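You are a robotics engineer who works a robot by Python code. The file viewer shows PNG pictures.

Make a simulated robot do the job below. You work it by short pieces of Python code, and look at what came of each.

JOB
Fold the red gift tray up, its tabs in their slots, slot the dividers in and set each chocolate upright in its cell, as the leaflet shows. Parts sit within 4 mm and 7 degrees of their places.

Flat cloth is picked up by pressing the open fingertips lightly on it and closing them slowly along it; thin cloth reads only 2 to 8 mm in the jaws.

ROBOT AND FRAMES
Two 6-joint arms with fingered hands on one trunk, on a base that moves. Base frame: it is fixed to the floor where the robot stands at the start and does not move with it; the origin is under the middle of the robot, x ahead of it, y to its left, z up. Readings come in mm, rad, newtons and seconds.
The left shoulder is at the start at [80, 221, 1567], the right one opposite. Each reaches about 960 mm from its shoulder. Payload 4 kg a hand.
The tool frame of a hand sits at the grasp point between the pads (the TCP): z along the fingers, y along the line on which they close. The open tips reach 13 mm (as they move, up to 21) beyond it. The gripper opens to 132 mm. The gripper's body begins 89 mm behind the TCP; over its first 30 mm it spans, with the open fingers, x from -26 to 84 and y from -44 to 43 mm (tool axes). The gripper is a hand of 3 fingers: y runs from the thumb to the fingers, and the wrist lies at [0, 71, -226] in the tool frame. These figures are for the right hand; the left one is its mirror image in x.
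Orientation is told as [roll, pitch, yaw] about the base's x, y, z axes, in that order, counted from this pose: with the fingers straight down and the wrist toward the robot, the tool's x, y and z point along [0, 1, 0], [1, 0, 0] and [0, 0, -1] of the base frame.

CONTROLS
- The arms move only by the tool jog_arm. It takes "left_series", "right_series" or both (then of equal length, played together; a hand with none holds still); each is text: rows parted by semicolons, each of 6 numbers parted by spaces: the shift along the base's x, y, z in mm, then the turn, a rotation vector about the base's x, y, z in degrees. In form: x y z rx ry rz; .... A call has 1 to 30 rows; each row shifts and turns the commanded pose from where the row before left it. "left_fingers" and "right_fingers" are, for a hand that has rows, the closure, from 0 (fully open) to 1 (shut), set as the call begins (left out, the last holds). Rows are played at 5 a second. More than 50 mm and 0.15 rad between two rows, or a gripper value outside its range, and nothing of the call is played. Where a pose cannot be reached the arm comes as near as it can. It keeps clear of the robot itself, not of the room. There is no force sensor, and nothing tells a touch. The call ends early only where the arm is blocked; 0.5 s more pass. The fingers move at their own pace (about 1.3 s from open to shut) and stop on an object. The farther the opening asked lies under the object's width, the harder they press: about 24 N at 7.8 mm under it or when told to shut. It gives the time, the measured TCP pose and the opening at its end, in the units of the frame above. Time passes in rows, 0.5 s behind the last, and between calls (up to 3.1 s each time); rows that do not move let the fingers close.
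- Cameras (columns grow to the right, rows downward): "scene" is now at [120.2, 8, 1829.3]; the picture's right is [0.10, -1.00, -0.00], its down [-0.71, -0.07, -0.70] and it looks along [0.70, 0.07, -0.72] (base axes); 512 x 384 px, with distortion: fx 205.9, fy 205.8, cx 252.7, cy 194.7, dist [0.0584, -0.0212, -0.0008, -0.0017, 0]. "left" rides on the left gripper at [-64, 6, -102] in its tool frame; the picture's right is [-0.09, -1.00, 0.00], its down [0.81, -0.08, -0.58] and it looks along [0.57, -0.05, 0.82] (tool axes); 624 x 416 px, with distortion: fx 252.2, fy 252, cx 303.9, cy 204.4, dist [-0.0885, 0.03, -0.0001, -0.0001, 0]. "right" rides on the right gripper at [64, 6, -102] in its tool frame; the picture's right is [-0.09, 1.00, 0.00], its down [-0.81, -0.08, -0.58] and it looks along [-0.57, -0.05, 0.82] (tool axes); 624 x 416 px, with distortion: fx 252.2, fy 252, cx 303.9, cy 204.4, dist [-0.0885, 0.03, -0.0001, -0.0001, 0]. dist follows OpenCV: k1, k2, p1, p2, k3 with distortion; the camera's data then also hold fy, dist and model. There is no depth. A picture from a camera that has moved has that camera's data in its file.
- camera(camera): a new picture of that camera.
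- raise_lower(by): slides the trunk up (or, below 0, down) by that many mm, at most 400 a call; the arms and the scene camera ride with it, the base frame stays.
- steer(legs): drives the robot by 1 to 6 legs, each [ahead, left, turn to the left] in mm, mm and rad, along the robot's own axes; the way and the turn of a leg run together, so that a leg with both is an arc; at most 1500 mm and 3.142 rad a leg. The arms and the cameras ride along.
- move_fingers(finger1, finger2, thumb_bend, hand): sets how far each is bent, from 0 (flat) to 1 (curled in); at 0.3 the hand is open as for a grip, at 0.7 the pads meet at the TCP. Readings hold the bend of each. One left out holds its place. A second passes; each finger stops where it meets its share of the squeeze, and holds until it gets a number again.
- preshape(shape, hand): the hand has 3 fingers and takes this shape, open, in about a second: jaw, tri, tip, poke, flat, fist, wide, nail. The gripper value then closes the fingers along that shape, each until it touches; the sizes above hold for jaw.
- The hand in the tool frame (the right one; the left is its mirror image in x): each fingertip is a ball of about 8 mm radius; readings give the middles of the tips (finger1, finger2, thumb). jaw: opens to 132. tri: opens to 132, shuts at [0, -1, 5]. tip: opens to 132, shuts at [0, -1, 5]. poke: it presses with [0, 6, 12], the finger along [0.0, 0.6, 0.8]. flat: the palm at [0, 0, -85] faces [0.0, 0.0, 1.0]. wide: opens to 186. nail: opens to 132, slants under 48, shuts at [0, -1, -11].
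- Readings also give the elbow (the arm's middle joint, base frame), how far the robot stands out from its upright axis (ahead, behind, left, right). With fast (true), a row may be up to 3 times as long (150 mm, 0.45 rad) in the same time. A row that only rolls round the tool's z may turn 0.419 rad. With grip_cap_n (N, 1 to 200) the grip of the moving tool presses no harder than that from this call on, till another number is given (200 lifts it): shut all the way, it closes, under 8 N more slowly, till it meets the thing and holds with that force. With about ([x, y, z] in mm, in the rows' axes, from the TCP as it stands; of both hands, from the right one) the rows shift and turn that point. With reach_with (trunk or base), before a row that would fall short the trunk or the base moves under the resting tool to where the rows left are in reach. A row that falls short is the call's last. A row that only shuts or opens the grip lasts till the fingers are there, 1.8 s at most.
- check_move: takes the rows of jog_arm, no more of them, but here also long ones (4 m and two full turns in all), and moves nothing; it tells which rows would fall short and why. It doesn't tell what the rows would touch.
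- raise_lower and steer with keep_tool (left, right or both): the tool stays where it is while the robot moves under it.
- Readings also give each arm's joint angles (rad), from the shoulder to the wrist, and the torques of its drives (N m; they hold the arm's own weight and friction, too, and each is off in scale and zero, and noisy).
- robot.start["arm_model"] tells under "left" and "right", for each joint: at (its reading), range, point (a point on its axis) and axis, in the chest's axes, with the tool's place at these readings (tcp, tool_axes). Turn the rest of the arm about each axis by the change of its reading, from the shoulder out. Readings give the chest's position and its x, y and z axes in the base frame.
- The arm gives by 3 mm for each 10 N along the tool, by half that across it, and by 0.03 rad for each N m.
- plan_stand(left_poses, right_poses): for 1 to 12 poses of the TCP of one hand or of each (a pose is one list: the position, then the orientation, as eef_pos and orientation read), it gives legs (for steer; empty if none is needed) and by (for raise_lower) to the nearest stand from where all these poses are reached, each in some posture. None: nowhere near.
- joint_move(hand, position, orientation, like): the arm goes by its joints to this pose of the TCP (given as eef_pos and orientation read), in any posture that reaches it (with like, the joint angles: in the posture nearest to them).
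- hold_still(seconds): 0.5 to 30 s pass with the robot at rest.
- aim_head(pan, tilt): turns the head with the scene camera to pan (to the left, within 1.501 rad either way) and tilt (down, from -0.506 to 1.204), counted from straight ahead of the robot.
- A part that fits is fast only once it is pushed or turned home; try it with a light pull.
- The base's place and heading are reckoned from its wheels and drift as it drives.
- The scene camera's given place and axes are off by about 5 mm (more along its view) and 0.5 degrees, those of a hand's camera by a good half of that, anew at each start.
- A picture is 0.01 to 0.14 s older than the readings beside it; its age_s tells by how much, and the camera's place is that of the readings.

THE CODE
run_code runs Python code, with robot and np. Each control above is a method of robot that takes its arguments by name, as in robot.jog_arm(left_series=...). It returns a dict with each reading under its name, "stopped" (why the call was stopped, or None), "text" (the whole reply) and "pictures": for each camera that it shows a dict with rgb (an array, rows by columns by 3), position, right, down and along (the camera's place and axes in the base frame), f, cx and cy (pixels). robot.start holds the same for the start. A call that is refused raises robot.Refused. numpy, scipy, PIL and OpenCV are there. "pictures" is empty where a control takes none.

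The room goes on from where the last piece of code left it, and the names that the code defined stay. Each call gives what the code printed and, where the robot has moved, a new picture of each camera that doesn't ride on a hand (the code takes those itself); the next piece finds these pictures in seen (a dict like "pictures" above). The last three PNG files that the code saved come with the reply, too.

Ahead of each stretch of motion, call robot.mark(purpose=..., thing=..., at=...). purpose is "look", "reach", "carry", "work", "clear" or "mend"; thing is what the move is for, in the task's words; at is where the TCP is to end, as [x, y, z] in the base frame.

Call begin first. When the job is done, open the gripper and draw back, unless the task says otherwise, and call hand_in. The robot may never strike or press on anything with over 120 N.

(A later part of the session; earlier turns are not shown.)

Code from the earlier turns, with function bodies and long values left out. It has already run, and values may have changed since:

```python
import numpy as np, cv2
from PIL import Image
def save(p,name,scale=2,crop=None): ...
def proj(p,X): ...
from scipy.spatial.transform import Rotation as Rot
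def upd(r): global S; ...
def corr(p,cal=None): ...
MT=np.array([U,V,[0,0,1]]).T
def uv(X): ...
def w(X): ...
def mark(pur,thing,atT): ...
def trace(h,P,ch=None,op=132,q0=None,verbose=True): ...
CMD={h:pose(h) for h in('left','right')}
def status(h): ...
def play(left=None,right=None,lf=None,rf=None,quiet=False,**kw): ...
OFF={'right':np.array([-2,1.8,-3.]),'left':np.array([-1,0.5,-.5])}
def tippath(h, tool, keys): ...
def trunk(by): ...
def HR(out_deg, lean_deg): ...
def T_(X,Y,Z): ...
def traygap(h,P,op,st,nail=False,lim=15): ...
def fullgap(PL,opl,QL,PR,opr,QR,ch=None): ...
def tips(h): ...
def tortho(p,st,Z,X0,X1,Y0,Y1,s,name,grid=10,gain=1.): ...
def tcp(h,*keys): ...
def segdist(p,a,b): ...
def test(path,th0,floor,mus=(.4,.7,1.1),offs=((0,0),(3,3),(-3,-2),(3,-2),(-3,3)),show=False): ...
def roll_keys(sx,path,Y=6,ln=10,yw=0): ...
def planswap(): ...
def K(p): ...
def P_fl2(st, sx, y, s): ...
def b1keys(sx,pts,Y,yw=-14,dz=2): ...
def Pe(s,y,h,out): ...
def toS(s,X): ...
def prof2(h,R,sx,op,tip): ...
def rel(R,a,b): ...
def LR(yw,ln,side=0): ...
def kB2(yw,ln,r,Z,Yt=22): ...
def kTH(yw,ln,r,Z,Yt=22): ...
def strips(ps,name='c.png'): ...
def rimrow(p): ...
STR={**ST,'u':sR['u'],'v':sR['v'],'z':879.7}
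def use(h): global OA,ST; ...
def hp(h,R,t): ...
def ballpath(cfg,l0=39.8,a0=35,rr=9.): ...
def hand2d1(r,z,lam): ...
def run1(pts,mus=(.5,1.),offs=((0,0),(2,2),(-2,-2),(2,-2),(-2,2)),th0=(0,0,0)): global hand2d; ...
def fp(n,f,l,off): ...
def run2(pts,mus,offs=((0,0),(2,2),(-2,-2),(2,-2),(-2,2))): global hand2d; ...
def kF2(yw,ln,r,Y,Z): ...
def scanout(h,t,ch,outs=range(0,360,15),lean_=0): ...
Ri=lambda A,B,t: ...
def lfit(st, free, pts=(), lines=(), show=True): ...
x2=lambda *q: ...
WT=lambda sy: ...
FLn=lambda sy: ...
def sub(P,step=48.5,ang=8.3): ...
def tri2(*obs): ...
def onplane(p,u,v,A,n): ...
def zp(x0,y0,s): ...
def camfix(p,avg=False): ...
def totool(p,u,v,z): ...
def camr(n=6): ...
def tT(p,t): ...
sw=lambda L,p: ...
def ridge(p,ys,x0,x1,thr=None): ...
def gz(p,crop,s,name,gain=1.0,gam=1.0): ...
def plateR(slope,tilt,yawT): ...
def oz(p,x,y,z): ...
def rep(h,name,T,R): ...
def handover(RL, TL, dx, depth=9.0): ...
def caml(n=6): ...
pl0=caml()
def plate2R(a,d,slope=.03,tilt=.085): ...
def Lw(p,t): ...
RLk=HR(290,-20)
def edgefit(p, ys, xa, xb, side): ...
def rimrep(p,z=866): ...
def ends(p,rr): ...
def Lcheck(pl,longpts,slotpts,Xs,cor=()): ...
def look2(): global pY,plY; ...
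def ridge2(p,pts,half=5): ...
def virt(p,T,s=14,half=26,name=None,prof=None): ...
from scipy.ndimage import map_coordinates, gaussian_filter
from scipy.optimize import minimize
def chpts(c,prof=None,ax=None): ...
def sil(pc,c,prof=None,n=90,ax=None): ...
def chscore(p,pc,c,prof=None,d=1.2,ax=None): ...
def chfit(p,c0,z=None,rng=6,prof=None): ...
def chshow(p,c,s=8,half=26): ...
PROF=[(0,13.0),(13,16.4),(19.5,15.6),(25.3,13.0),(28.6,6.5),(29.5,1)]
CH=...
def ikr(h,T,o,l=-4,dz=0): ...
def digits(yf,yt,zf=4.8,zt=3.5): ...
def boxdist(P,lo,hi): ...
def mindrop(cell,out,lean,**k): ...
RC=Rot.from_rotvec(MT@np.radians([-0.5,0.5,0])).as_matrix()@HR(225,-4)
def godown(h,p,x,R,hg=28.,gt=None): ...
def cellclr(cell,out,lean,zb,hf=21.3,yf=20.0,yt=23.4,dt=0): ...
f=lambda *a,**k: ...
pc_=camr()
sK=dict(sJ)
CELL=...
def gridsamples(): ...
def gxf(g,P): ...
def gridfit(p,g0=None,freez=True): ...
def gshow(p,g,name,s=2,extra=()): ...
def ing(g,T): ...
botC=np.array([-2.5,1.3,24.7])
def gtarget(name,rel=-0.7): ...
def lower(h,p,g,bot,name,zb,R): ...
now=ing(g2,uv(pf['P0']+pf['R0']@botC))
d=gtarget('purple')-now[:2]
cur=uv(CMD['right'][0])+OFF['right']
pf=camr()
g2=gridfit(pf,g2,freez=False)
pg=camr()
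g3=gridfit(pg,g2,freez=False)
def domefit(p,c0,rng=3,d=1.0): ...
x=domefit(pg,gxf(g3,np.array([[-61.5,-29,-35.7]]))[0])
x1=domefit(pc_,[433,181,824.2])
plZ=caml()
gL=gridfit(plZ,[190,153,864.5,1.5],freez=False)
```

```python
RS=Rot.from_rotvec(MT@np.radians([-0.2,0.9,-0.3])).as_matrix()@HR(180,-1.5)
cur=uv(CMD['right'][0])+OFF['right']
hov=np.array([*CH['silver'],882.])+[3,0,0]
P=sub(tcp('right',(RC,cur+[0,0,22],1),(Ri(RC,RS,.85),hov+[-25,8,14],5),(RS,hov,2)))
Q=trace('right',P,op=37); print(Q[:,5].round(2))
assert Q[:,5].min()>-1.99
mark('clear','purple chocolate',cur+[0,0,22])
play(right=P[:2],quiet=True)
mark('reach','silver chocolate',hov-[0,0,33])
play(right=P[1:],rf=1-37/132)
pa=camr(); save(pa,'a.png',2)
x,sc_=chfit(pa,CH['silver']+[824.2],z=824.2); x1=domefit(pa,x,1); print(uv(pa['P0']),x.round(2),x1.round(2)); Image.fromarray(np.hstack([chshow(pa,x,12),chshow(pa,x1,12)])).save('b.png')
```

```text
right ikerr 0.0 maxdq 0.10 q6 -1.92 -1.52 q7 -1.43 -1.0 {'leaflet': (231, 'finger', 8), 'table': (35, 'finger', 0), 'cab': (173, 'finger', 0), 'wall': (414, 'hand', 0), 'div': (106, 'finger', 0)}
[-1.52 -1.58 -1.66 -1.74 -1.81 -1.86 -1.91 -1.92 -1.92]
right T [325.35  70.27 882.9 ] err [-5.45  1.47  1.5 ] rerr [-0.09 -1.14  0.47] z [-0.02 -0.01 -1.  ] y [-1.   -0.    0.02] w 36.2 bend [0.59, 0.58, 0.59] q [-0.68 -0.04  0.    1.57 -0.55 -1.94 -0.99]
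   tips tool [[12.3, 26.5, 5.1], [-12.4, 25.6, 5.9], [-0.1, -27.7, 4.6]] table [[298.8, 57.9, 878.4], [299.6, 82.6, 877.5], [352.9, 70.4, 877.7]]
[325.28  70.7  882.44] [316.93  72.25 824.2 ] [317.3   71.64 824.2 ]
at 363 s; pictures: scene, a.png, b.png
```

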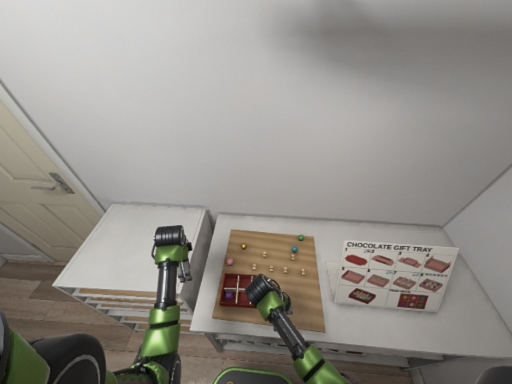

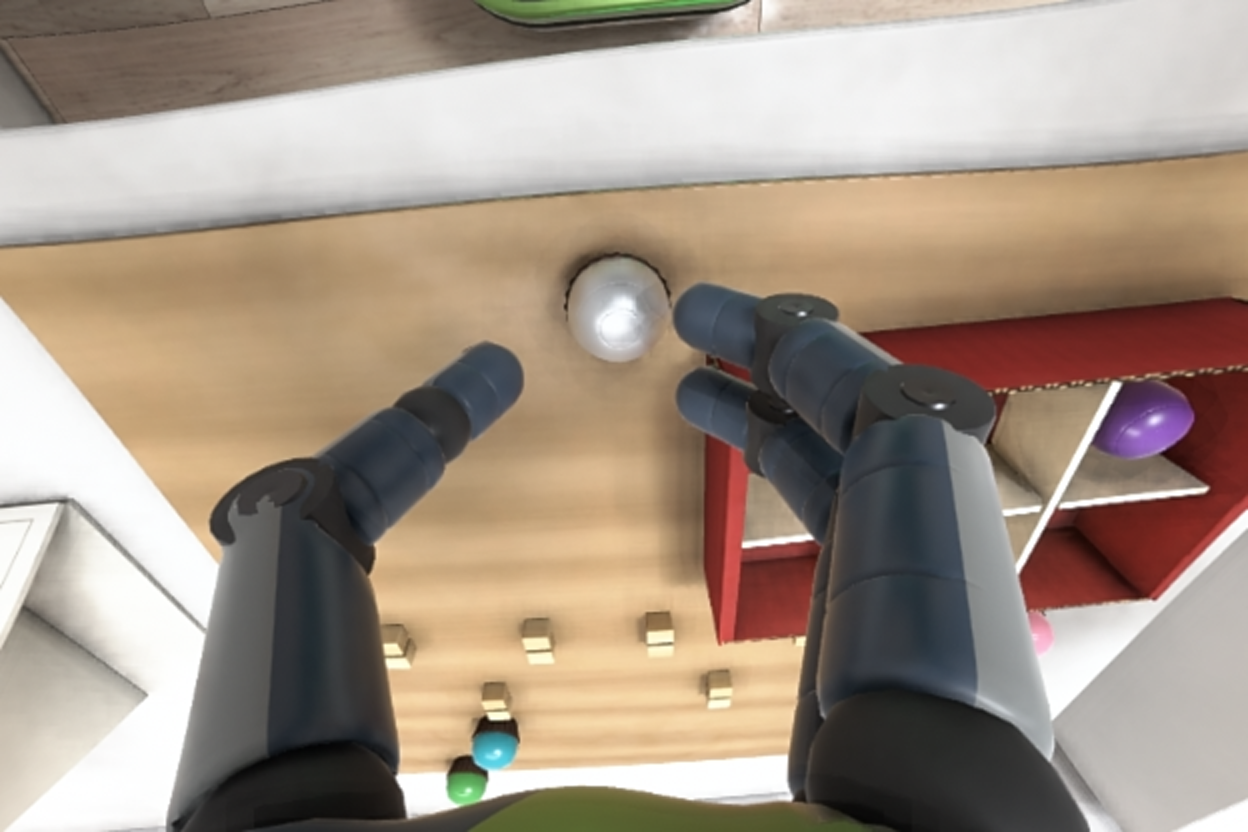

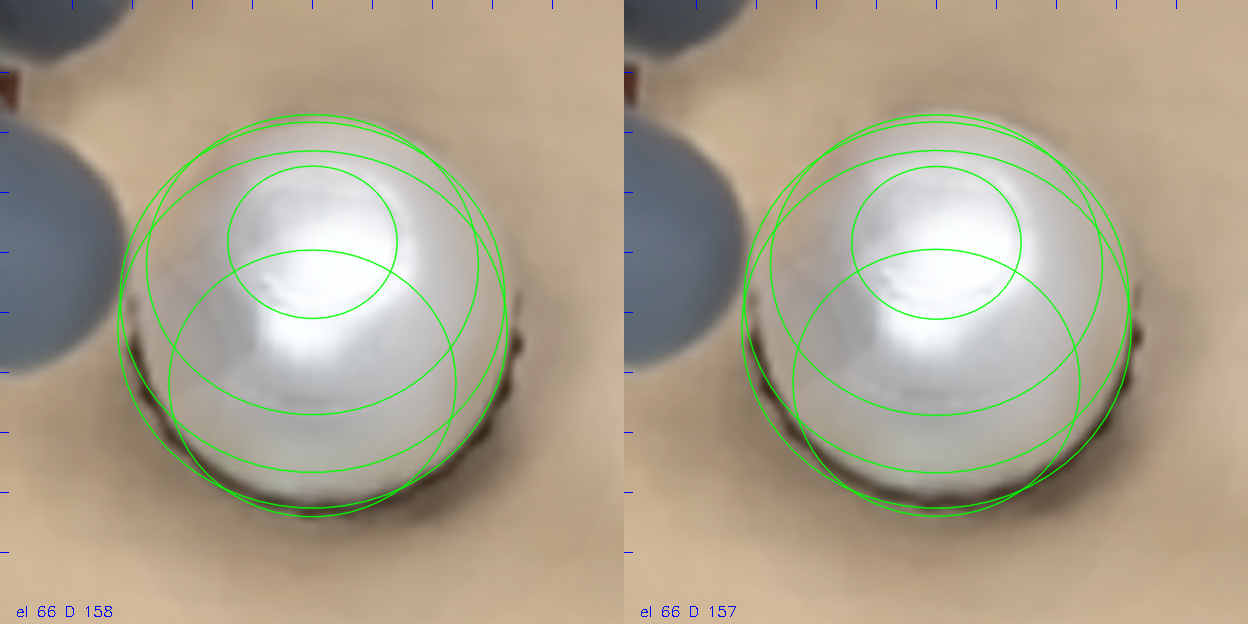

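```python
RS2=Rot.from_rotvec(MT@np.radians([-0.3,0.9,-0.3])).as_matrix()@HR(197,-1.5)
GT=np.array([0.0,2.8,4.6])
d=np.array([317.8,72.2,824.2+19.6])-uv(pa['P0']+pa['R0']@GT); cur=uv(CMD['right'][0])+OFF['right']+MT.T@RS@GT; print(d)
P=sub(tippath('right',GT,[(RS2,cur+d*[1,1,.3],3),(RS2,cur+d,2)])); print(traygap('right',P,37,sK))
play(right=P)
def inhand(p,c0,z=824.2,hg=19.6,name='a.png'):
    x=domefit(p,[c0[0],c0[1],z],3); t=p['R0'].T@(w(x+[0,0,hg])-p['P0']); print('choc',x.round(1),'tool',t.round(1)); Image.fromarray(np.hstack([chshow(p,x,12),virt(p,x+[0,0,15],12)])).save(name); return x,t
pb=camr(); x,t=inhand(pb,[317.8,72.2])
```

```text
[ -4.57   1.52 -34.11]
{'w-1': (12.6, 'f tip', 2), 'n+1': (11.6, 'f tip', 1), 'e+1-1': (13.1, 'f tip', 5)}
right T [318.39  70.65 849.8 ] err [-7.71 -0.54  2.51] rerr [ 0.54 -1.08  0.48] z [-0.02 -0.   -1.  ] y [-0.96 -0.3   0.02] w 36.2 bend [0.59, 0.58, 0.59] q [-0.73 -0.06  0.    1.49 -0.62 -1.71 -1.15]
   tips tool [[12.3, 26.5, 5.1], [-12.4, 25.6, 5.9], [-0.1, -27.7, 4.6]] table [[296.6, 51.1, 845.2], [290.2, 74.9, 844.5], [344.7, 78.9, 844.6]]
choc [317.8  72.  824.2] tool [-1.4 -0.4  6.2]
at 364 s; pictures: scene, a.png
```

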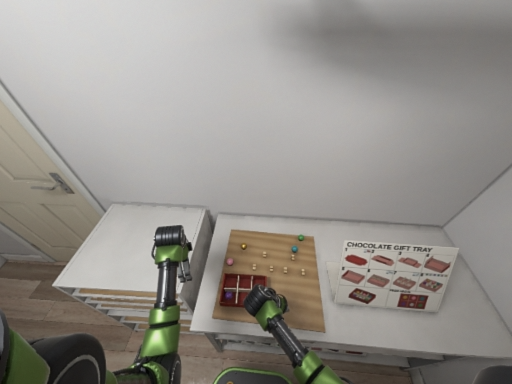

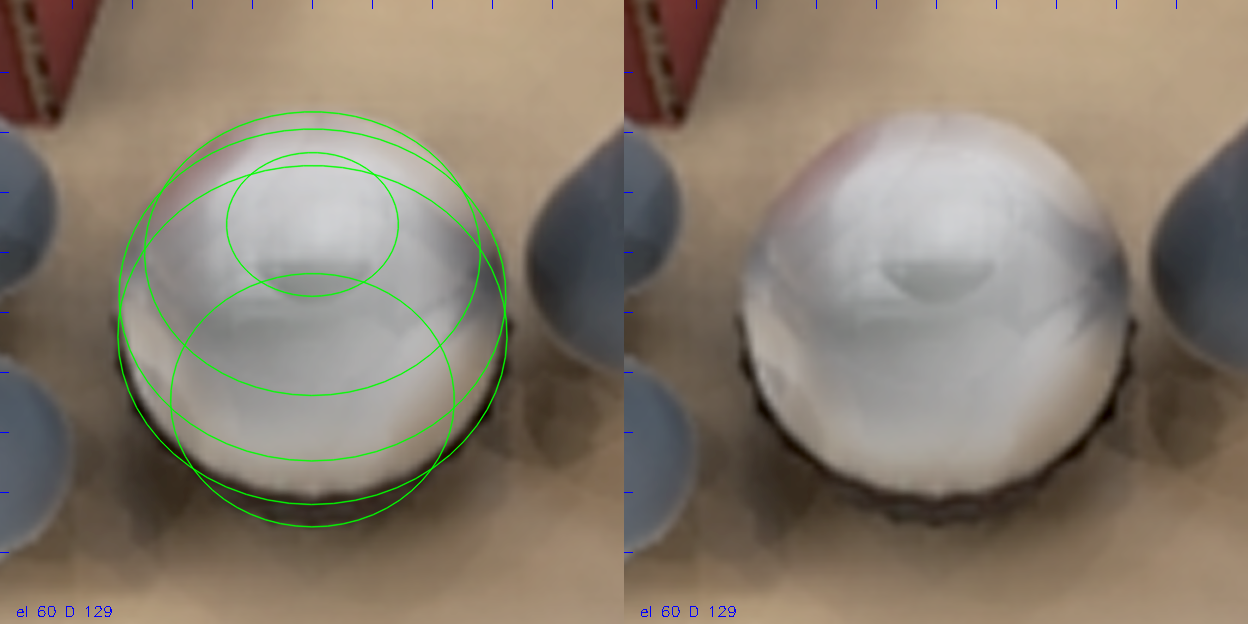

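```python
def centre(h,p,t,R,gt=(-0.3,2.5,4.6)):
    cur=uv(CMD[h][0])+OFF[h]; d=MT.T@p['R0']@(t-np.array(gt)); play(**{h:tcp(h,(R,cur+d,1))},quiet=True); return cur+d
tg=centre('right',pb,t,RS2)
pb=camr(); x,t=inhand(pb,x)
if abs(t[0]+.3)<1.0:
    play(right=[CMD['right']]*2,rf=1,grip_cap_n=4)
    pc_=camr(); x,t=inhand(pc_,x,name='b.png')
```

```text
choc [318.8  71.2 824.2] tool [2.6 1.7 2.5]
at 365 s; pictures: scene, a.png
```

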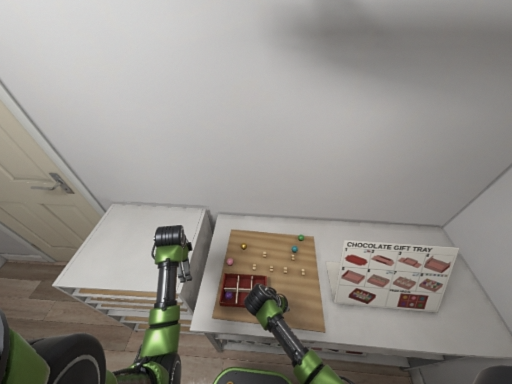

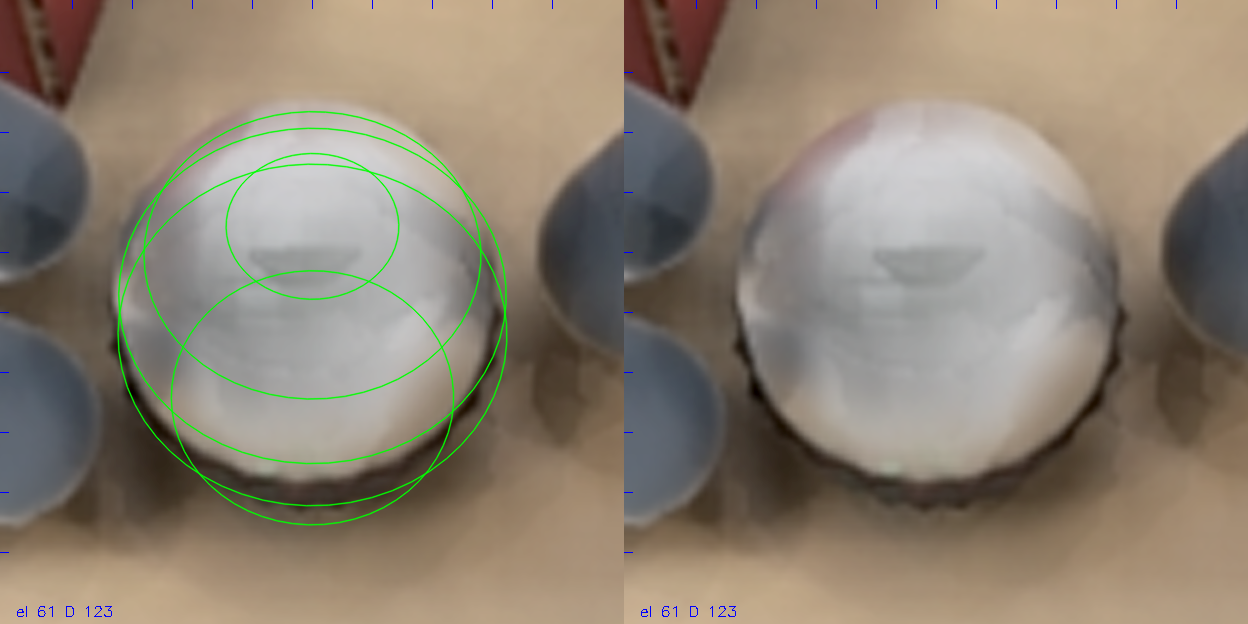

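```python
FOIL=[(13,15.5),(19.5,15.6),(25.3,13.0),(28.6,6.5),(29.5,1)]
def foilfit(p,c0,rng=3,freez=True,d=.9):
    pc=corr(p); im=gaussian_filter(p['rgb'].astype(float),(.5,.5,0)); c0=np.array(c0,float)
    f=lambda Q:np.stack([map_coordinates(im[...,k],[Q[:,1],Q[:,0]],order=1,mode='nearest') for k in range(3)],1)
    a,b=proj(pc,w(np.array([c0,c0+[0,0,25]]))); up=(b-a)/np.linalg.norm(b-a)
    def sc(c,d=d):
        P,N=sil(pc,c,FOIL,120); N=N*np.sign(((P-P.mean(0))*N).sum()); I,O=f(P-d*N),f(P+d*N); near=N@up<-.15
        s=np.where(near,np.clip((I-O).mean(1),0,None)*1.7,np.linalg.norm(I-O,axis=1)); return np.sqrt(s+2).mean()
    b=max((sc(c0+[a,b,0],1.5),a,b) for a in np.arange(-rng,rng+.1,1) for b in np.arange(-rng,rng+.1,1)); c=c0+[b[1],b[2],0]
    o=uv(pc['position']); dr=c+[0,0,17]-o; dr/=abs(dr[2]); mk=lambda x:c+[x[0],x[1],0]+(x[2]*dr if freez else 0)
    r=minimize(lambda x:-sc(mk(x)),np.zeros(3),method='Nelder-Mead',options=dict(initial_simplex=np.vstack([np.zeros(3),np.diag([.5,.5,2.])]),xatol=.02,fatol=1e-4)); return mk(r.x)
def fshow(p,c,s=12): return virt(p,np.array(c)+[0,0,15],s=s,half=22,prof=[(c[2]+z,r) for z,r in FOIL[:3]])
def inhand(p,c0,z=824.2,hg=19.6,name='a.png'):
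    out=[]
    for fz in (False,True):
        x=foilfit(p,[c0[0],c0[1],z],3,fz); t=p['R0'].T@(w(x+[0,0,hg])-p['P0']); print('freez',fz,'choc',x.round(1),'tool',t.round(1)); out.append((x,t))
    Image.fromarray(np.hstack([fshow(p,x) for x,t in out])).save(name); return out[0]
x,t=inhand(pb,[318,72]); inhand(pc_,[433,181],name='b.png'); inhand(pg,gxf(g3,np.array([[-66,-23,-35.7]]))[0],z=826.9,name='c.png')
```

```text
freez False choc [317.9  72.3 824.2] tool [1.2 2.2 2.5]
freez True choc [317.8  72.6 823.5] tool [0.9 2.2 3.2]
freez False choc [432.7 181.9 824.2] tool [-1.9  2.5  5.1]
freez True choc [432.1 182.5 822.6] tool [-2.8  2.4  6.7]
freez False choc [125.6 129.8 826.9] tool [-9.5 -1.  29.4]
freez True choc [125.9 129.5 827.9] tool [-9.  -1.  28.3]
at 365 s; pictures: a.png, b.png, c.png
```

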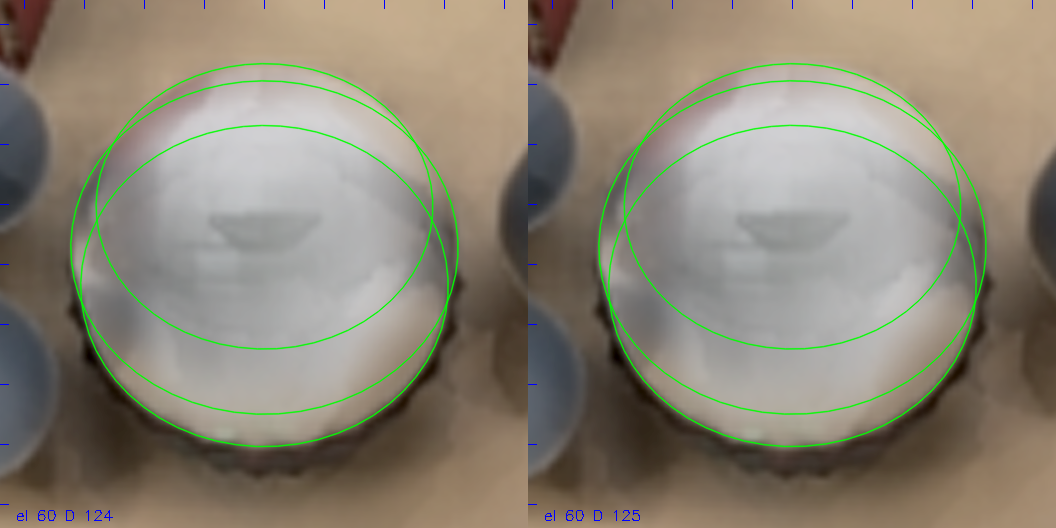

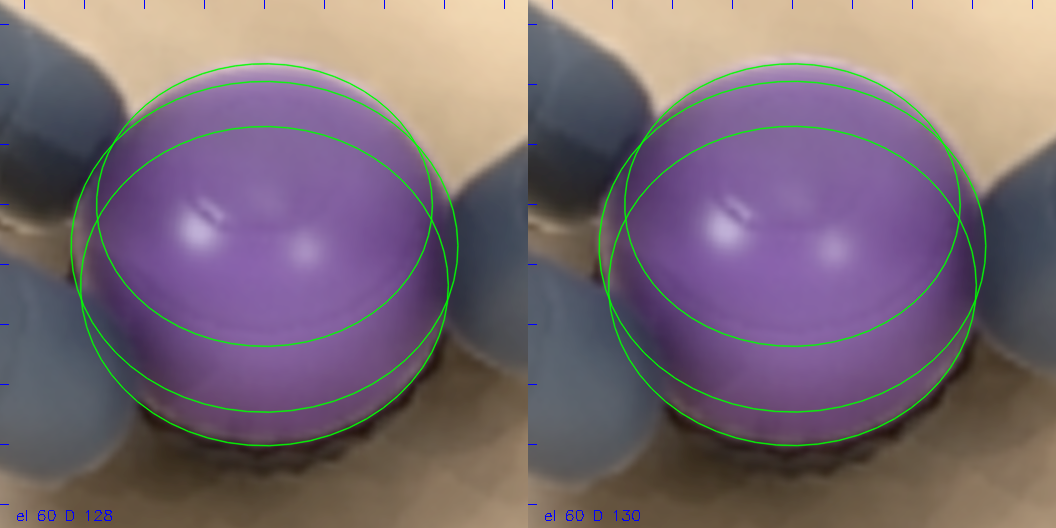

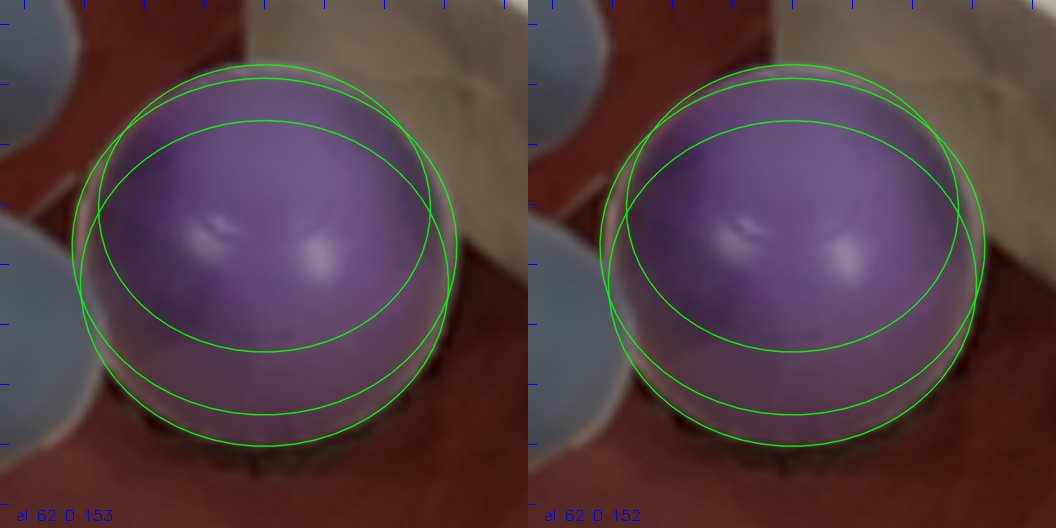

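```python
mark('carry','silver chocolate',T_(0,-30,50))
play(right=[CMD['right']]*2,rf=1,grip_cap_n=4)
pc_=camr(); x,t=inhand(pc_,x,name='b.png'); botC=pc_['R0'].T@(w(x+[0,0,-.3])-pc_['P0']); print(botC)
sK.update(u=190.3,v=155.3,yaw=1.2); STR.update(sK); use('right')
OFF['right']=np.array([-8.0,1.5,0.8])
tc=T_(*CELL['silver'],49)-MT.T@HR(181,-1.5)@botC
RS3=Rot.from_rotvec(MT@np.radians([-0.2,1.0,-0.3])).as_matrix()@HR(181,-1.5)
cur=uv(CMD['right'][0])+OFF['right']
P=sub(tcp('right',(RS2,cur+[0,0,6],1),(RS2,cur+[0,0,28],1),(RS2,[cur[0]-6,cur[1]+2,tc[2]+4],1),(RS3,tc+[12,-4,6],3),(RS3,tc,1)))
Q=trace('right',P,op=23); assert Q[:,5].min()>-2.0
play(right=P)
pe=camr(); g=gridfit(pe,[190.3,155.3,862.6,1.9],freez=False); gshow(pe,g,'a.png'); print(ing(g,uv(pe['P0']+pe['R0']@botC))); gridfit(pe,g)
```

```text
right T [320.14  73.9  846.1 ] err [-8.38  0.85  0.48] rerr [ 0.53 -1.08  0.36] z [-0.02 -0.   -1.  ] y [-0.96 -0.29  0.02] w 25.1 bend [0.62, 0.63, 0.62] q [-0.72 -0.06  0.    1.48 -0.62 -1.7  -1.15]
   tips tool [[12.4, 21.3, 4.3], [-12.2, 19.3, 5.2], [0.1, -21.1, 3.5]] table [[303.3, 55.8, 842.2], [298.0, 79.9, 841.4], [340.3, 80.0, 842.1]]
freez False choc [318.2  72.3 824.2] tool [1.4 2.4 2.4]
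freez True choc [318.1  72.6 823.5] tool [1.  2.4 3.1]
[ 1.45  1.98 22.27]
right ikerr 0.0 maxdq 0.16 q6 -1.96 -1.68 q7 -1.26 -0.86 {'leaflet': (225, 'finger', 0), 'table': (7, 'finger', 0), 'cab': (235, 'finger', 7), 'wall': (411, 'fore', 7), 'div': (109, 'finger', 7)}
right T [191.35 125.49 894.8 ] err [-10.11   0.19  -0.05] rerr [ 0.03 -1.07  0.21] z [-0.02 -0.   -1.  ] y [-1.   -0.02  0.02] w 25.1 bend [0.62, 0.63, 0.62] q [-0.83  0.32  0.    1.15 -0.48 -1.95 -0.84]
   tips tool [[12.4, 21.3, 4.3], [-12.2, 19.3, 5.2], [0.1, -21.1, 3.5]] table [[170.2, 112.7, 891.1], [171.7, 137.4, 890.0], [212.4, 125.7, 890.8]]
grid [191.24 156.03 862.6    2.4 ] n 65
[ -4.14 -32.01  45.38]
grid [191.07 154.61 865.22   2.1 ] n 68
at 368 s; pictures: scene, b.png, a.png
```

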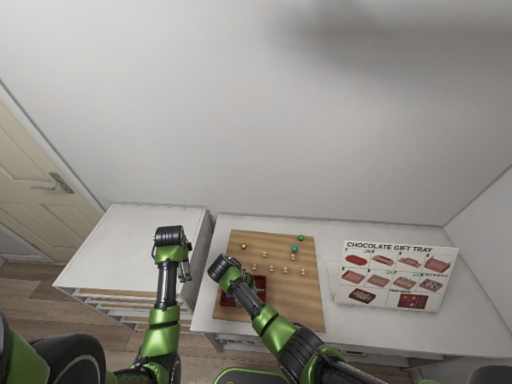

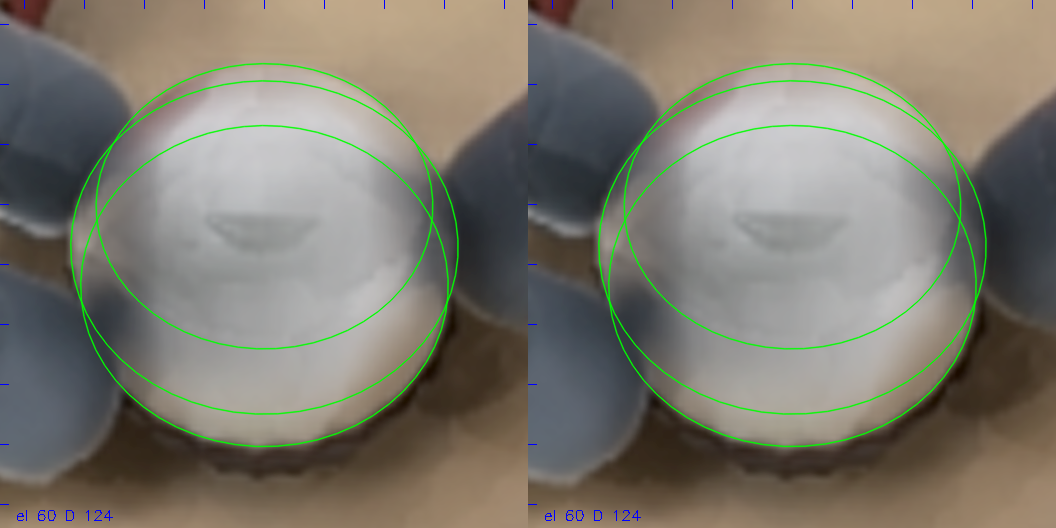

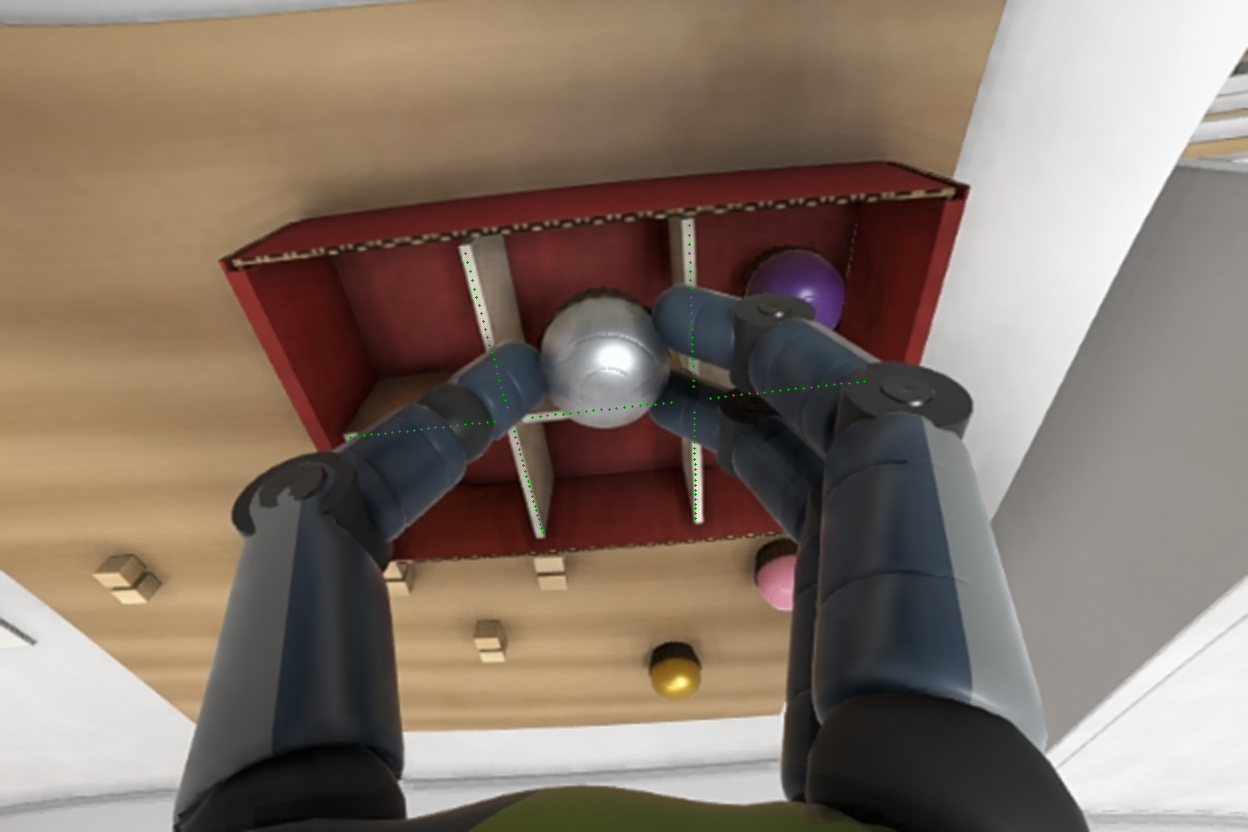

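```python
tortho(pe,dict(sK,u=g[0],v=g[1],yaw=g[3],z=g[2]-35.7),40.5,-110,110,-75,75,5.6,'a.png',10)
tortho(pe,dict(sK,u=g[0],v=g[1],yaw=g[3],z=g[2]-35.7),35.7,-110,110,-75,75,5.6,'b.png',10);
```

```text
at 368 s; pictures: a.png, b.png
```

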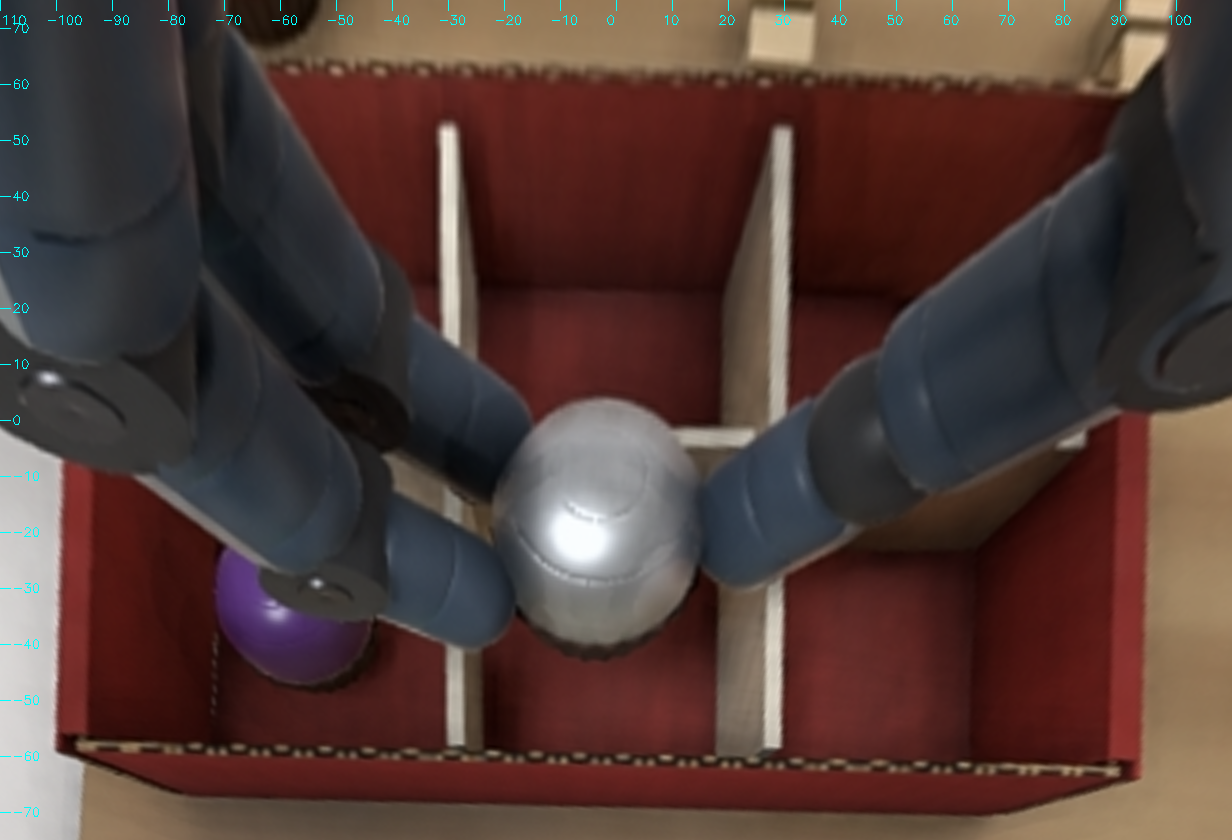

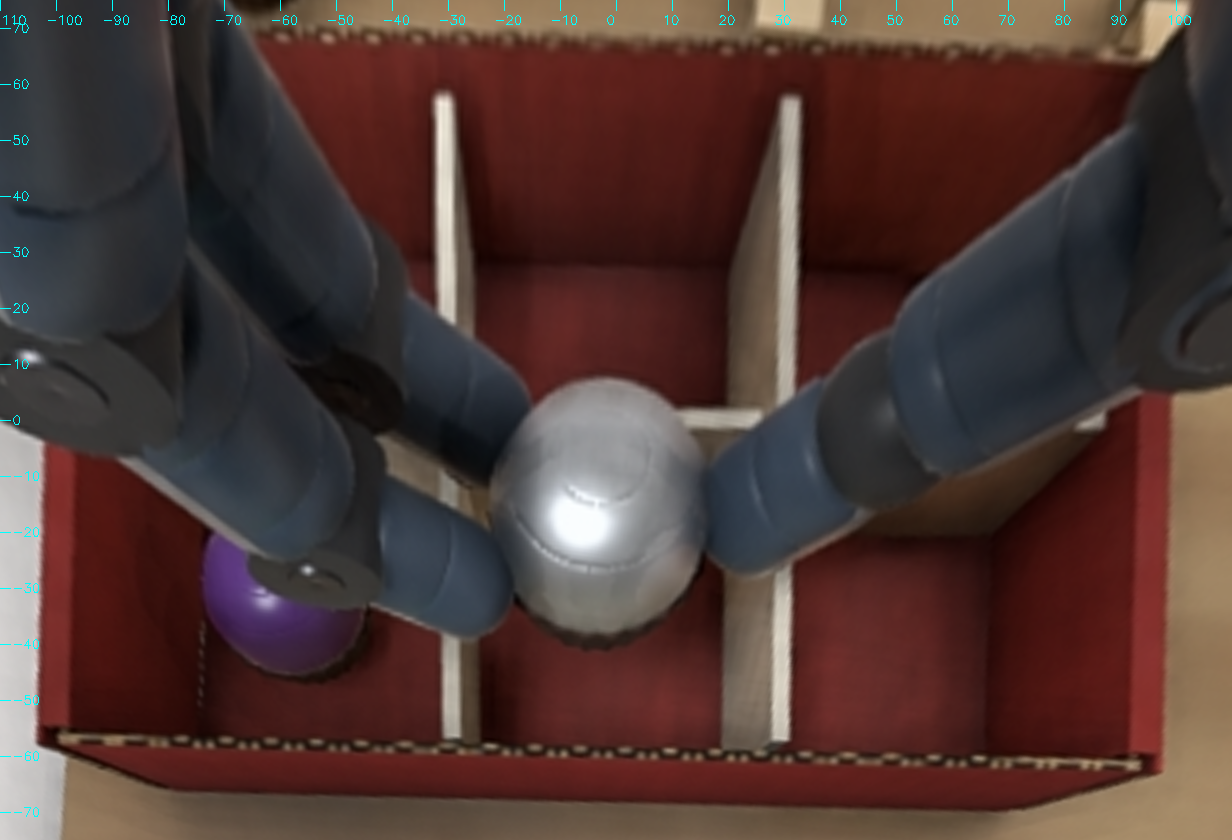

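```python
TRG=np.array([-1.65,0.7,-1.4])
def gtarget(name,k=.65):
    y=np.radians(TRG[2]); c=np.array(CELL[name]); t=np.array([c[0]*np.cos(y)-c[1]*np.sin(y),c[0]*np.sin(y)+c[1]*np.cos(y)])+TRG[:2]; return k*t+(1-k)*c
def lower(h,p,g,bot,name,zb,R,rows=2):
    now=ing(g,uv(p['P0']+p['R0']@bot)); d=np.r_[gtarget(name),zb]-now; y=np.radians(g[3]); dT=np.array([d[0]*np.cos(y)-d[1]*np.sin(y),d[0]*np.sin(y)+d[1]*np.cos(y),d[2]])
    cur=uv(CMD[h][0])+OFF[h]; print('move',dT.round(1))
    play(**{h:tcp(h,(R,cur+dT*[1,1,.35],1),(R,cur+dT,rows))})
    q=camr() if h=='right' else caml(); g2=gridfit(q,g,freez=False); print('now',ing(g2,uv(q['P0']+q['R0']@bot)).round(1),'target',gtarget(name).round(1)); return q,g2
pf,g2=lower('right',pe,g,botC,'silver',24.5,RS3); gshow(pf,g2,'a.png')
```

```text
move [  2.5   2.6 -20.9]
right T [195.67 130.28 874.9 ] err [-8.27  2.4   0.93] rerr [ 0.03 -1.07  0.21] z [-0.02 -0.   -1.  ] y [-1.   -0.02  0.02] w 25.1 bend [0.62, 0.63, 0.62] q [-0.82  0.34  0.    1.06 -0.48 -1.88 -0.81]
   tips tool [[12.4, 21.3, 4.3], [-12.2, 19.3, 5.2], [0.1, -21.1, 3.5]] table [[174.5, 117.5, 871.2], [176.1, 142.2, 870.1], [216.7, 130.5, 870.9]]
grid [192.14 156.89 862.6    2.26] n 76
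now [ -0.8 -28.   25.8] target [ -1.5 -29.5]
at 370 s; pictures: scene, a.png
```

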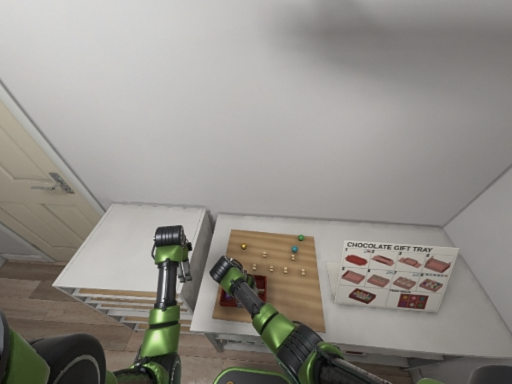

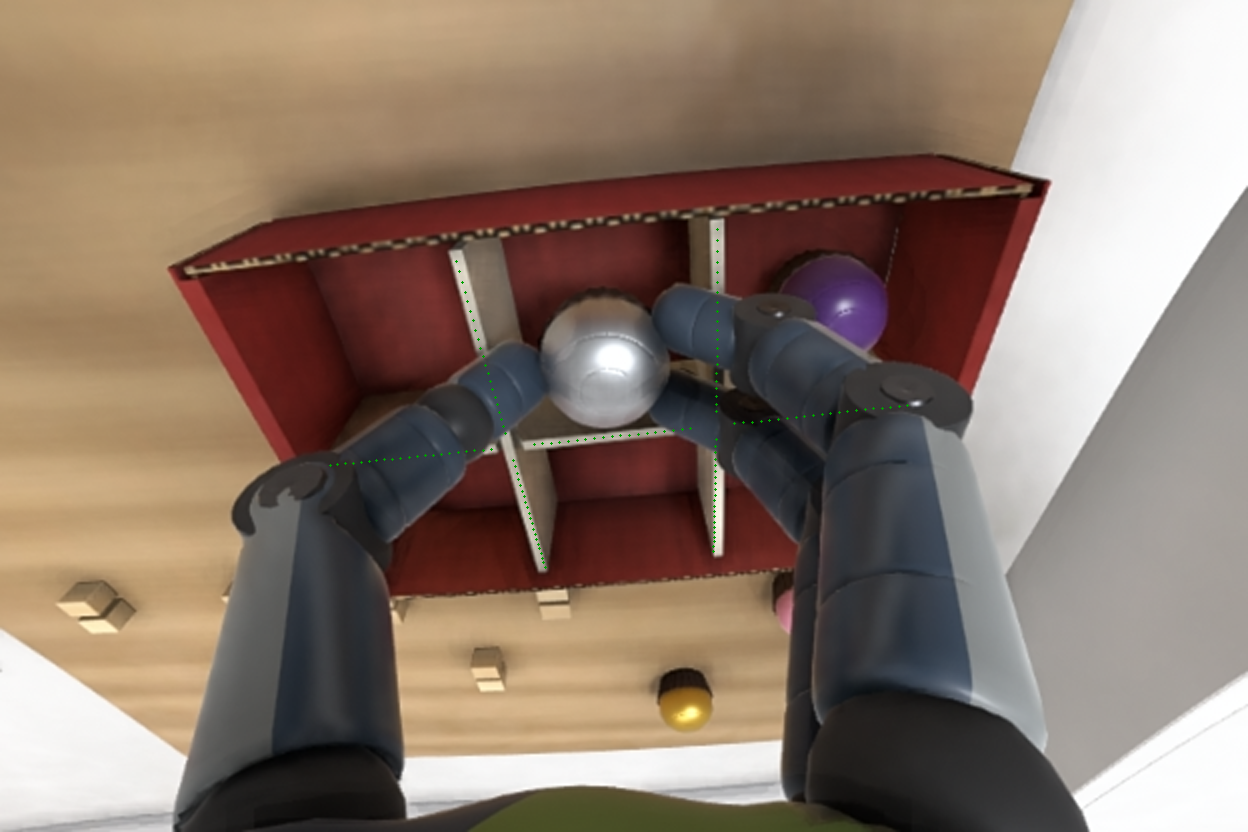

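```python
mark('clear','silver chocolate',uv(pf['P0']))
play(right=[CMD['right']]*3,rf=1-32/132)
def landed(p,g,name,nm='b.png'):
    g3=gridfit(p,g,freez=False); x=foilfit(p,gxf(g3,np.array([[*gtarget(name),-35.7]]))[0],7,False); print(name,'at',ing(g3,x).round(1),'target',gtarget(name).round(1)); Image.fromarray(np.hstack([fshow(p,x),virt(p,x+[0,0,15],12,22)])).save(nm); return g3,x
pg=camr(); g3,x=landed(pg,g2,'silver'); gshow(pg,g3,'a.png')
```

```text
right T [195.62 130.37 875.  ] err [-8.32  2.49  1.03] rerr [ 0.03 -1.07  0.21] z [-0.02 -0.   -1.  ] y [-1.   -0.02  0.02] w 32.1 bend [0.61, 0.6, 0.6] q [-0.82  0.34  0.    1.06 -0.48 -1.88 -0.81]
   tips tool [[12.0, 23.9, 5.2], [-12.5, 23.0, 4.3], [0.2, -23.7, 4.1]] table [[171.8, 118.0, 870.4], [172.3, 142.5, 871.2], [219.2, 130.5, 870.3]]
grid [191.21 156.92 862.6    2.74] n 57
silver at [  0.1 -28.9   0. ] target [ -1.5 -29.5]
at 371 s; pictures: scene, b.png, a.png
```

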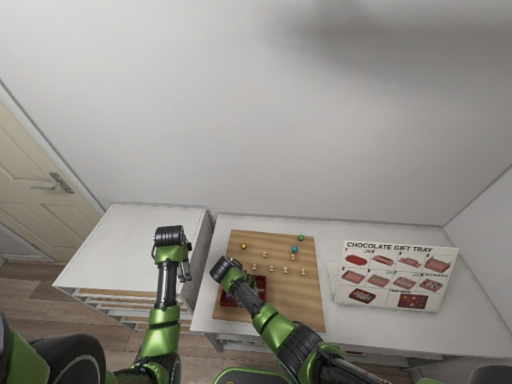

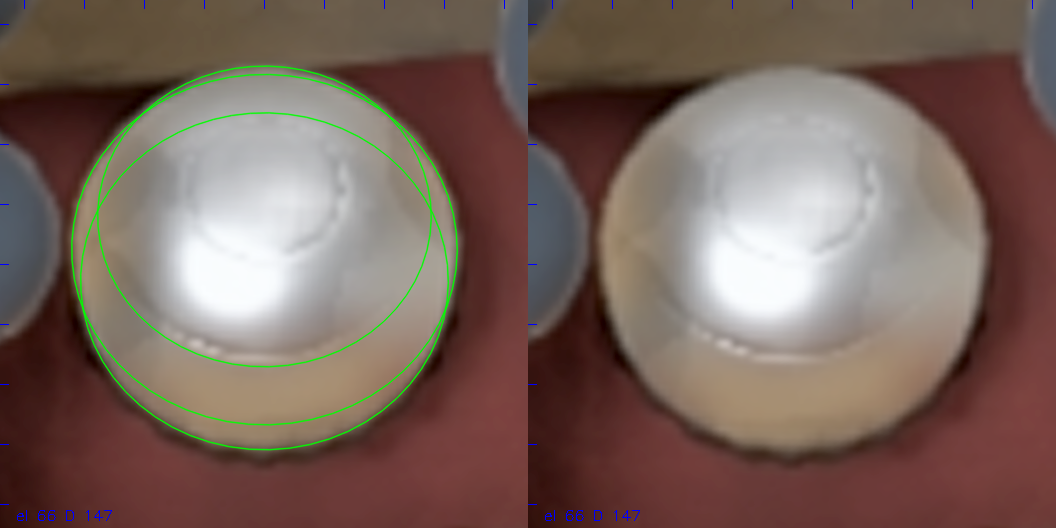

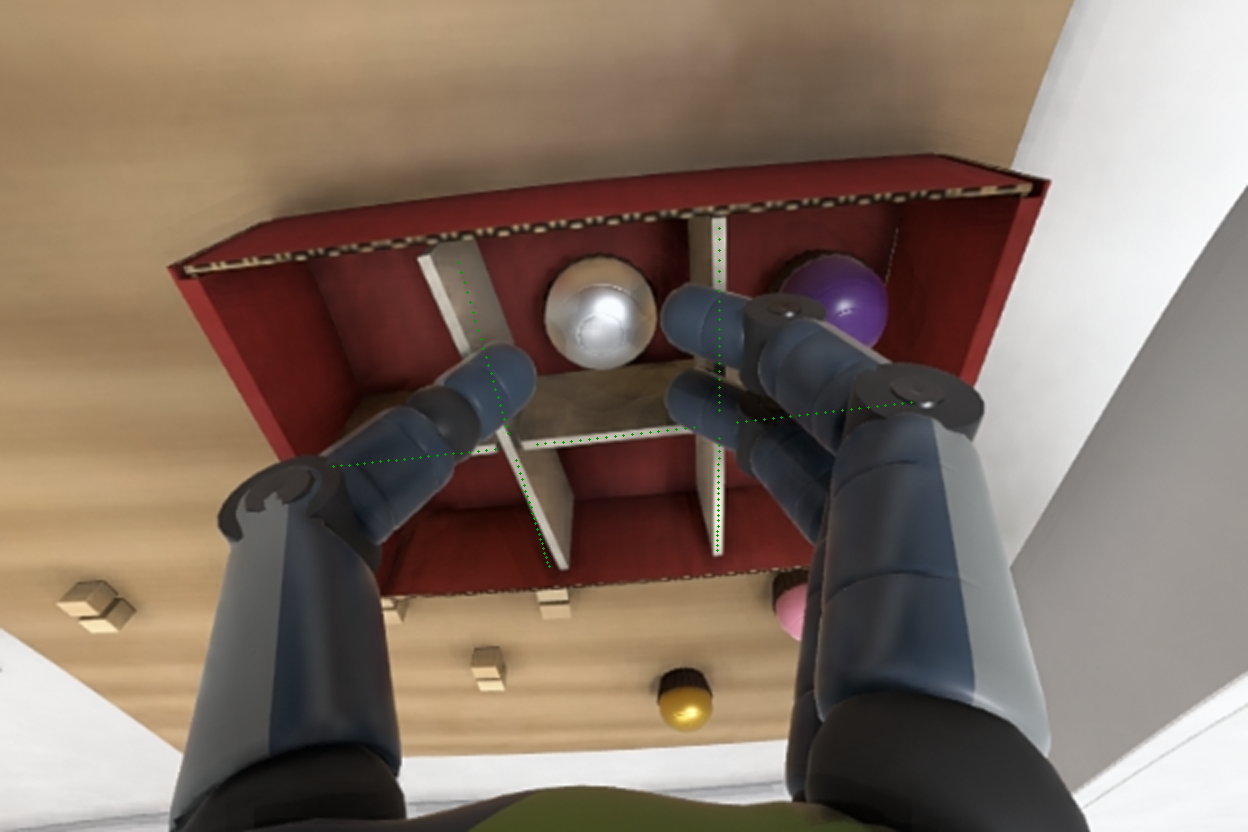

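```python
xp=foilfit(pl0,[104,280,826.5],6,False); print(xp, foilfit(pl0,[160,374,826.5],8,False))
RC=Rot.from_rotvec(MT@np.radians([-0.8,0.55,-0.35])).as_matrix()@HR(225,-1.5)
RLc=HR(315,-1.5)
cur=uv(CMD['right'][0])+OFF['right']; curL=uv(CMD['left'][0])+OFF['left']
hR=np.array([*CH['teal'],967.])+[2,2,0]; hL=np.array([xp[0]-2,xp[1]+2,970.])
PR=sub(tcp('right',(RS3,cur+[0,0,24],1),(Ri(RS3,RC,.1),cur+[18,18,50],1),(RC,hR,8)))
PL=sub(tcp('left',(RLk,curL,2),(RLc,hL,8)))
QR=trace('right',PR,op=36); QL=trace('left',PL,op=36); print(len(PR),len(PL),[fullgap([PL[i]],36,[QL[i]],[PR[i]],36,[QR[i]])[0] for i in range(len(PL))])
for dz in (-75,-85,-95): print(dz,ikr('right',[466,454,848],225,-1.5,dz),ikr('left',[160,376,850],315,-1.5,dz),ikr('right',[*T_(60,-30,0)[:2],900],225,-1.5,dz),ikr('left',[*T_(0,30,0)[:2],900],315,-1.5,dz))
```

```text
[105.91 282.38 826.5 ] [162.81 373.1  826.5 ]
right ikerr 0.0 maxdq 0.16 q6 -1.95 -1.21 q7 -2.08 -0.83 {'leaflet': (92, 'cam', 10), 'table': (35, 'finger', 0), 'cab': (229, 'finger', 0), 'wall': (159, 'hand', 10), 'div': (65, 'finger', 5)}
left ikerr 0.0 maxdq 0.11 q6 -1.54 -1.37 q7 -3.0 -2.11 {'leaflet': (401, 'fore', 10), 'table': (131, 'finger', 10), 'cab': (105, 'finger', 2), 'wall': (256, 'hand', 10), 'div': (125, 'finger', 10)}
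11 11 [93.5, 92.7, 101.8, 108.9, 111.7, 116.0, 121.7, 128.7, 137.0, 146.5, 157.0]
-75 [-0.11  0.91  0.21 -0.74 -0.78 -1.8 ] e15 [-0.28  0.57  0.84 -0.65 -1.14 -1.87] e0 [-0.77  0.07  1.71 -0.68 -1.72 -1.72] e0 [-0.49  0.05  1.73 -0.64 -1.57 -1.92] e0
-85 [-0.11  0.92  0.21 -0.73 -0.8  -1.82] e10 [-0.28  0.56  0.89 -0.64 -1.17 -1.89] e0 [-0.77  0.07  1.73 -0.68 -1.74 -1.74] e0 [-0.49  0.05  1.75 -0.64 -1.59 -1.94] e0
-95 [-0.11  0.93  0.21 -0.72 -0.81 -1.83] e6 [-0.28  0.55  0.93 -0.63 -1.2  -1.91] e0 [-0.77  0.08  1.76 -0.68 -1.76 -1.76] e0 [-0.49  0.06  1.78 -0.64 -1.61 -1.96] e0
at 371 s; pictures: none, as the robot has not moved
```

```python
for o in (240,255,270): print(o,ikr('right',[466,454,846],o,-1.5,-90))
mark('clear','silver chocolate',cur+[0,0,24])
play(right=PR[:2],quiet=True)
mark('reach','teal and pink chocolates',hR-[0,0,118])
play(left=PL[1:],right=PR[1:],lf=1-37/132,rf=1-37/132)
trunk(-85); status('left')
pa=camr(); la=caml()
xr=foilfit(pa,[*CH['teal'],824.2],6,True); xl=foilfit(la,xp,6,True); print(xr,foilfit(pa,[*CH['teal'],824.2],6,False),xl,foilfit(la,xp,6,False))
save(pa,'a.png',2); save(la,'b.png',2); Image.fromarray(np.hstack([fshow(pa,xr),fshow(la,xl)])).save('c.png')
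```

```text
240 [-0.09  0.92  0.21 -0.62 -0.65 -2.12] e1
255 [-0.07  0.79  0.46 -0.33 -0.64 -2.62] e0
270 [-0.04  0.77  0.51 -0.03 -0.61 -3.09] e0
left T [106.5  285.63 969.7 ] err [1.7  0.35 0.1 ] rerr [ 0.09  0.01 -0.12] z [ 0.02 -0.02 -1.  ] y [ 0.71 -0.71  0.02] w 38.1 bend [0.59, 0.59, 0.58] q [-0.23  0.2   0.    1.53 -0.57 -1.37 -2.11]
   tips tool [[-12.1, 27.3, 5.1], [11.7, 27.2, 4.9], [1.0, -28.3, 3.8]] table [[117.3, 257.7, 965.3], [134.1, 274.5, 965.5], [87.3, 306.3, 965.2]]
right T [425.39 378.33 962.5 ] err [-10.91  -2.67  -3.7 ] rerr [ 0.72 -0.8  -0.01] z [-0.01 -0.02 -1.  ] y [-0.71 -0.7   0.02] w 37.2 bend [0.59, 0.59, 0.58] q [-0.21  0.49  0.    1.09 -0.59 -1.23 -2.05]
   tips tool [[12.2, 25.6, 5.1], [-11.9, 25.9, 5.8], [-0.4, -27.1, 3.7]] table [[415.7, 351.6, 958.1], [398.5, 368.5, 957.3], [444.3, 397.6, 958.1]]
chest [660.5, -382.4, 1454.8] []
right T [425.55 378.87 879.1 ] err [-10.75  -2.13  -2.1 ] rerr [ 0.72 -0.8  -0.01] z [-0.01 -0.02 -1.  ] y [-0.71 -0.7   0.02] w 37.2 bend [0.59, 0.59, 0.58] q [-0.21  0.49  0.    1.09 -0.59 -1.23 -2.06]
   tips tool [[12.2, 25.6, 5.1], [-11.9, 25.9, 5.8], [-0.4, -27.1, 3.7]] table [[415.8, 352.1, 874.7], [398.7, 369.0, 873.9], [444.5, 398.1, 874.7]]
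left T [107.03 285.92 887.  ] err [2.22 0.64 2.4 ] rerr [ 0.09  0.01 -0.12] z [ 0.02 -0.02 -1.  ] y [ 0.71 -0.71  0.02] w 38.1 bend [0.59, 0.59, 0.58] q [-0.23  0.2   0.    1.53 -0.57 -1.38 -2.11]
   tips tool [[-12.1, 27.3, 5.1], [11.7, 27.2, 4.9], [1.0, -28.3, 3.8]] table [[117.8, 258.0, 882.6], [134.6, 274.8, 882.8], [87.8, 306.6, 882.5]]
[425.82 383.15 820.99] [426.5  382.36 824.2 ] [108.6  283.77 823.96] [107.89 283.06 826.5 ]
at 377 s; pictures: scene, a.png, b.png, c.png
```

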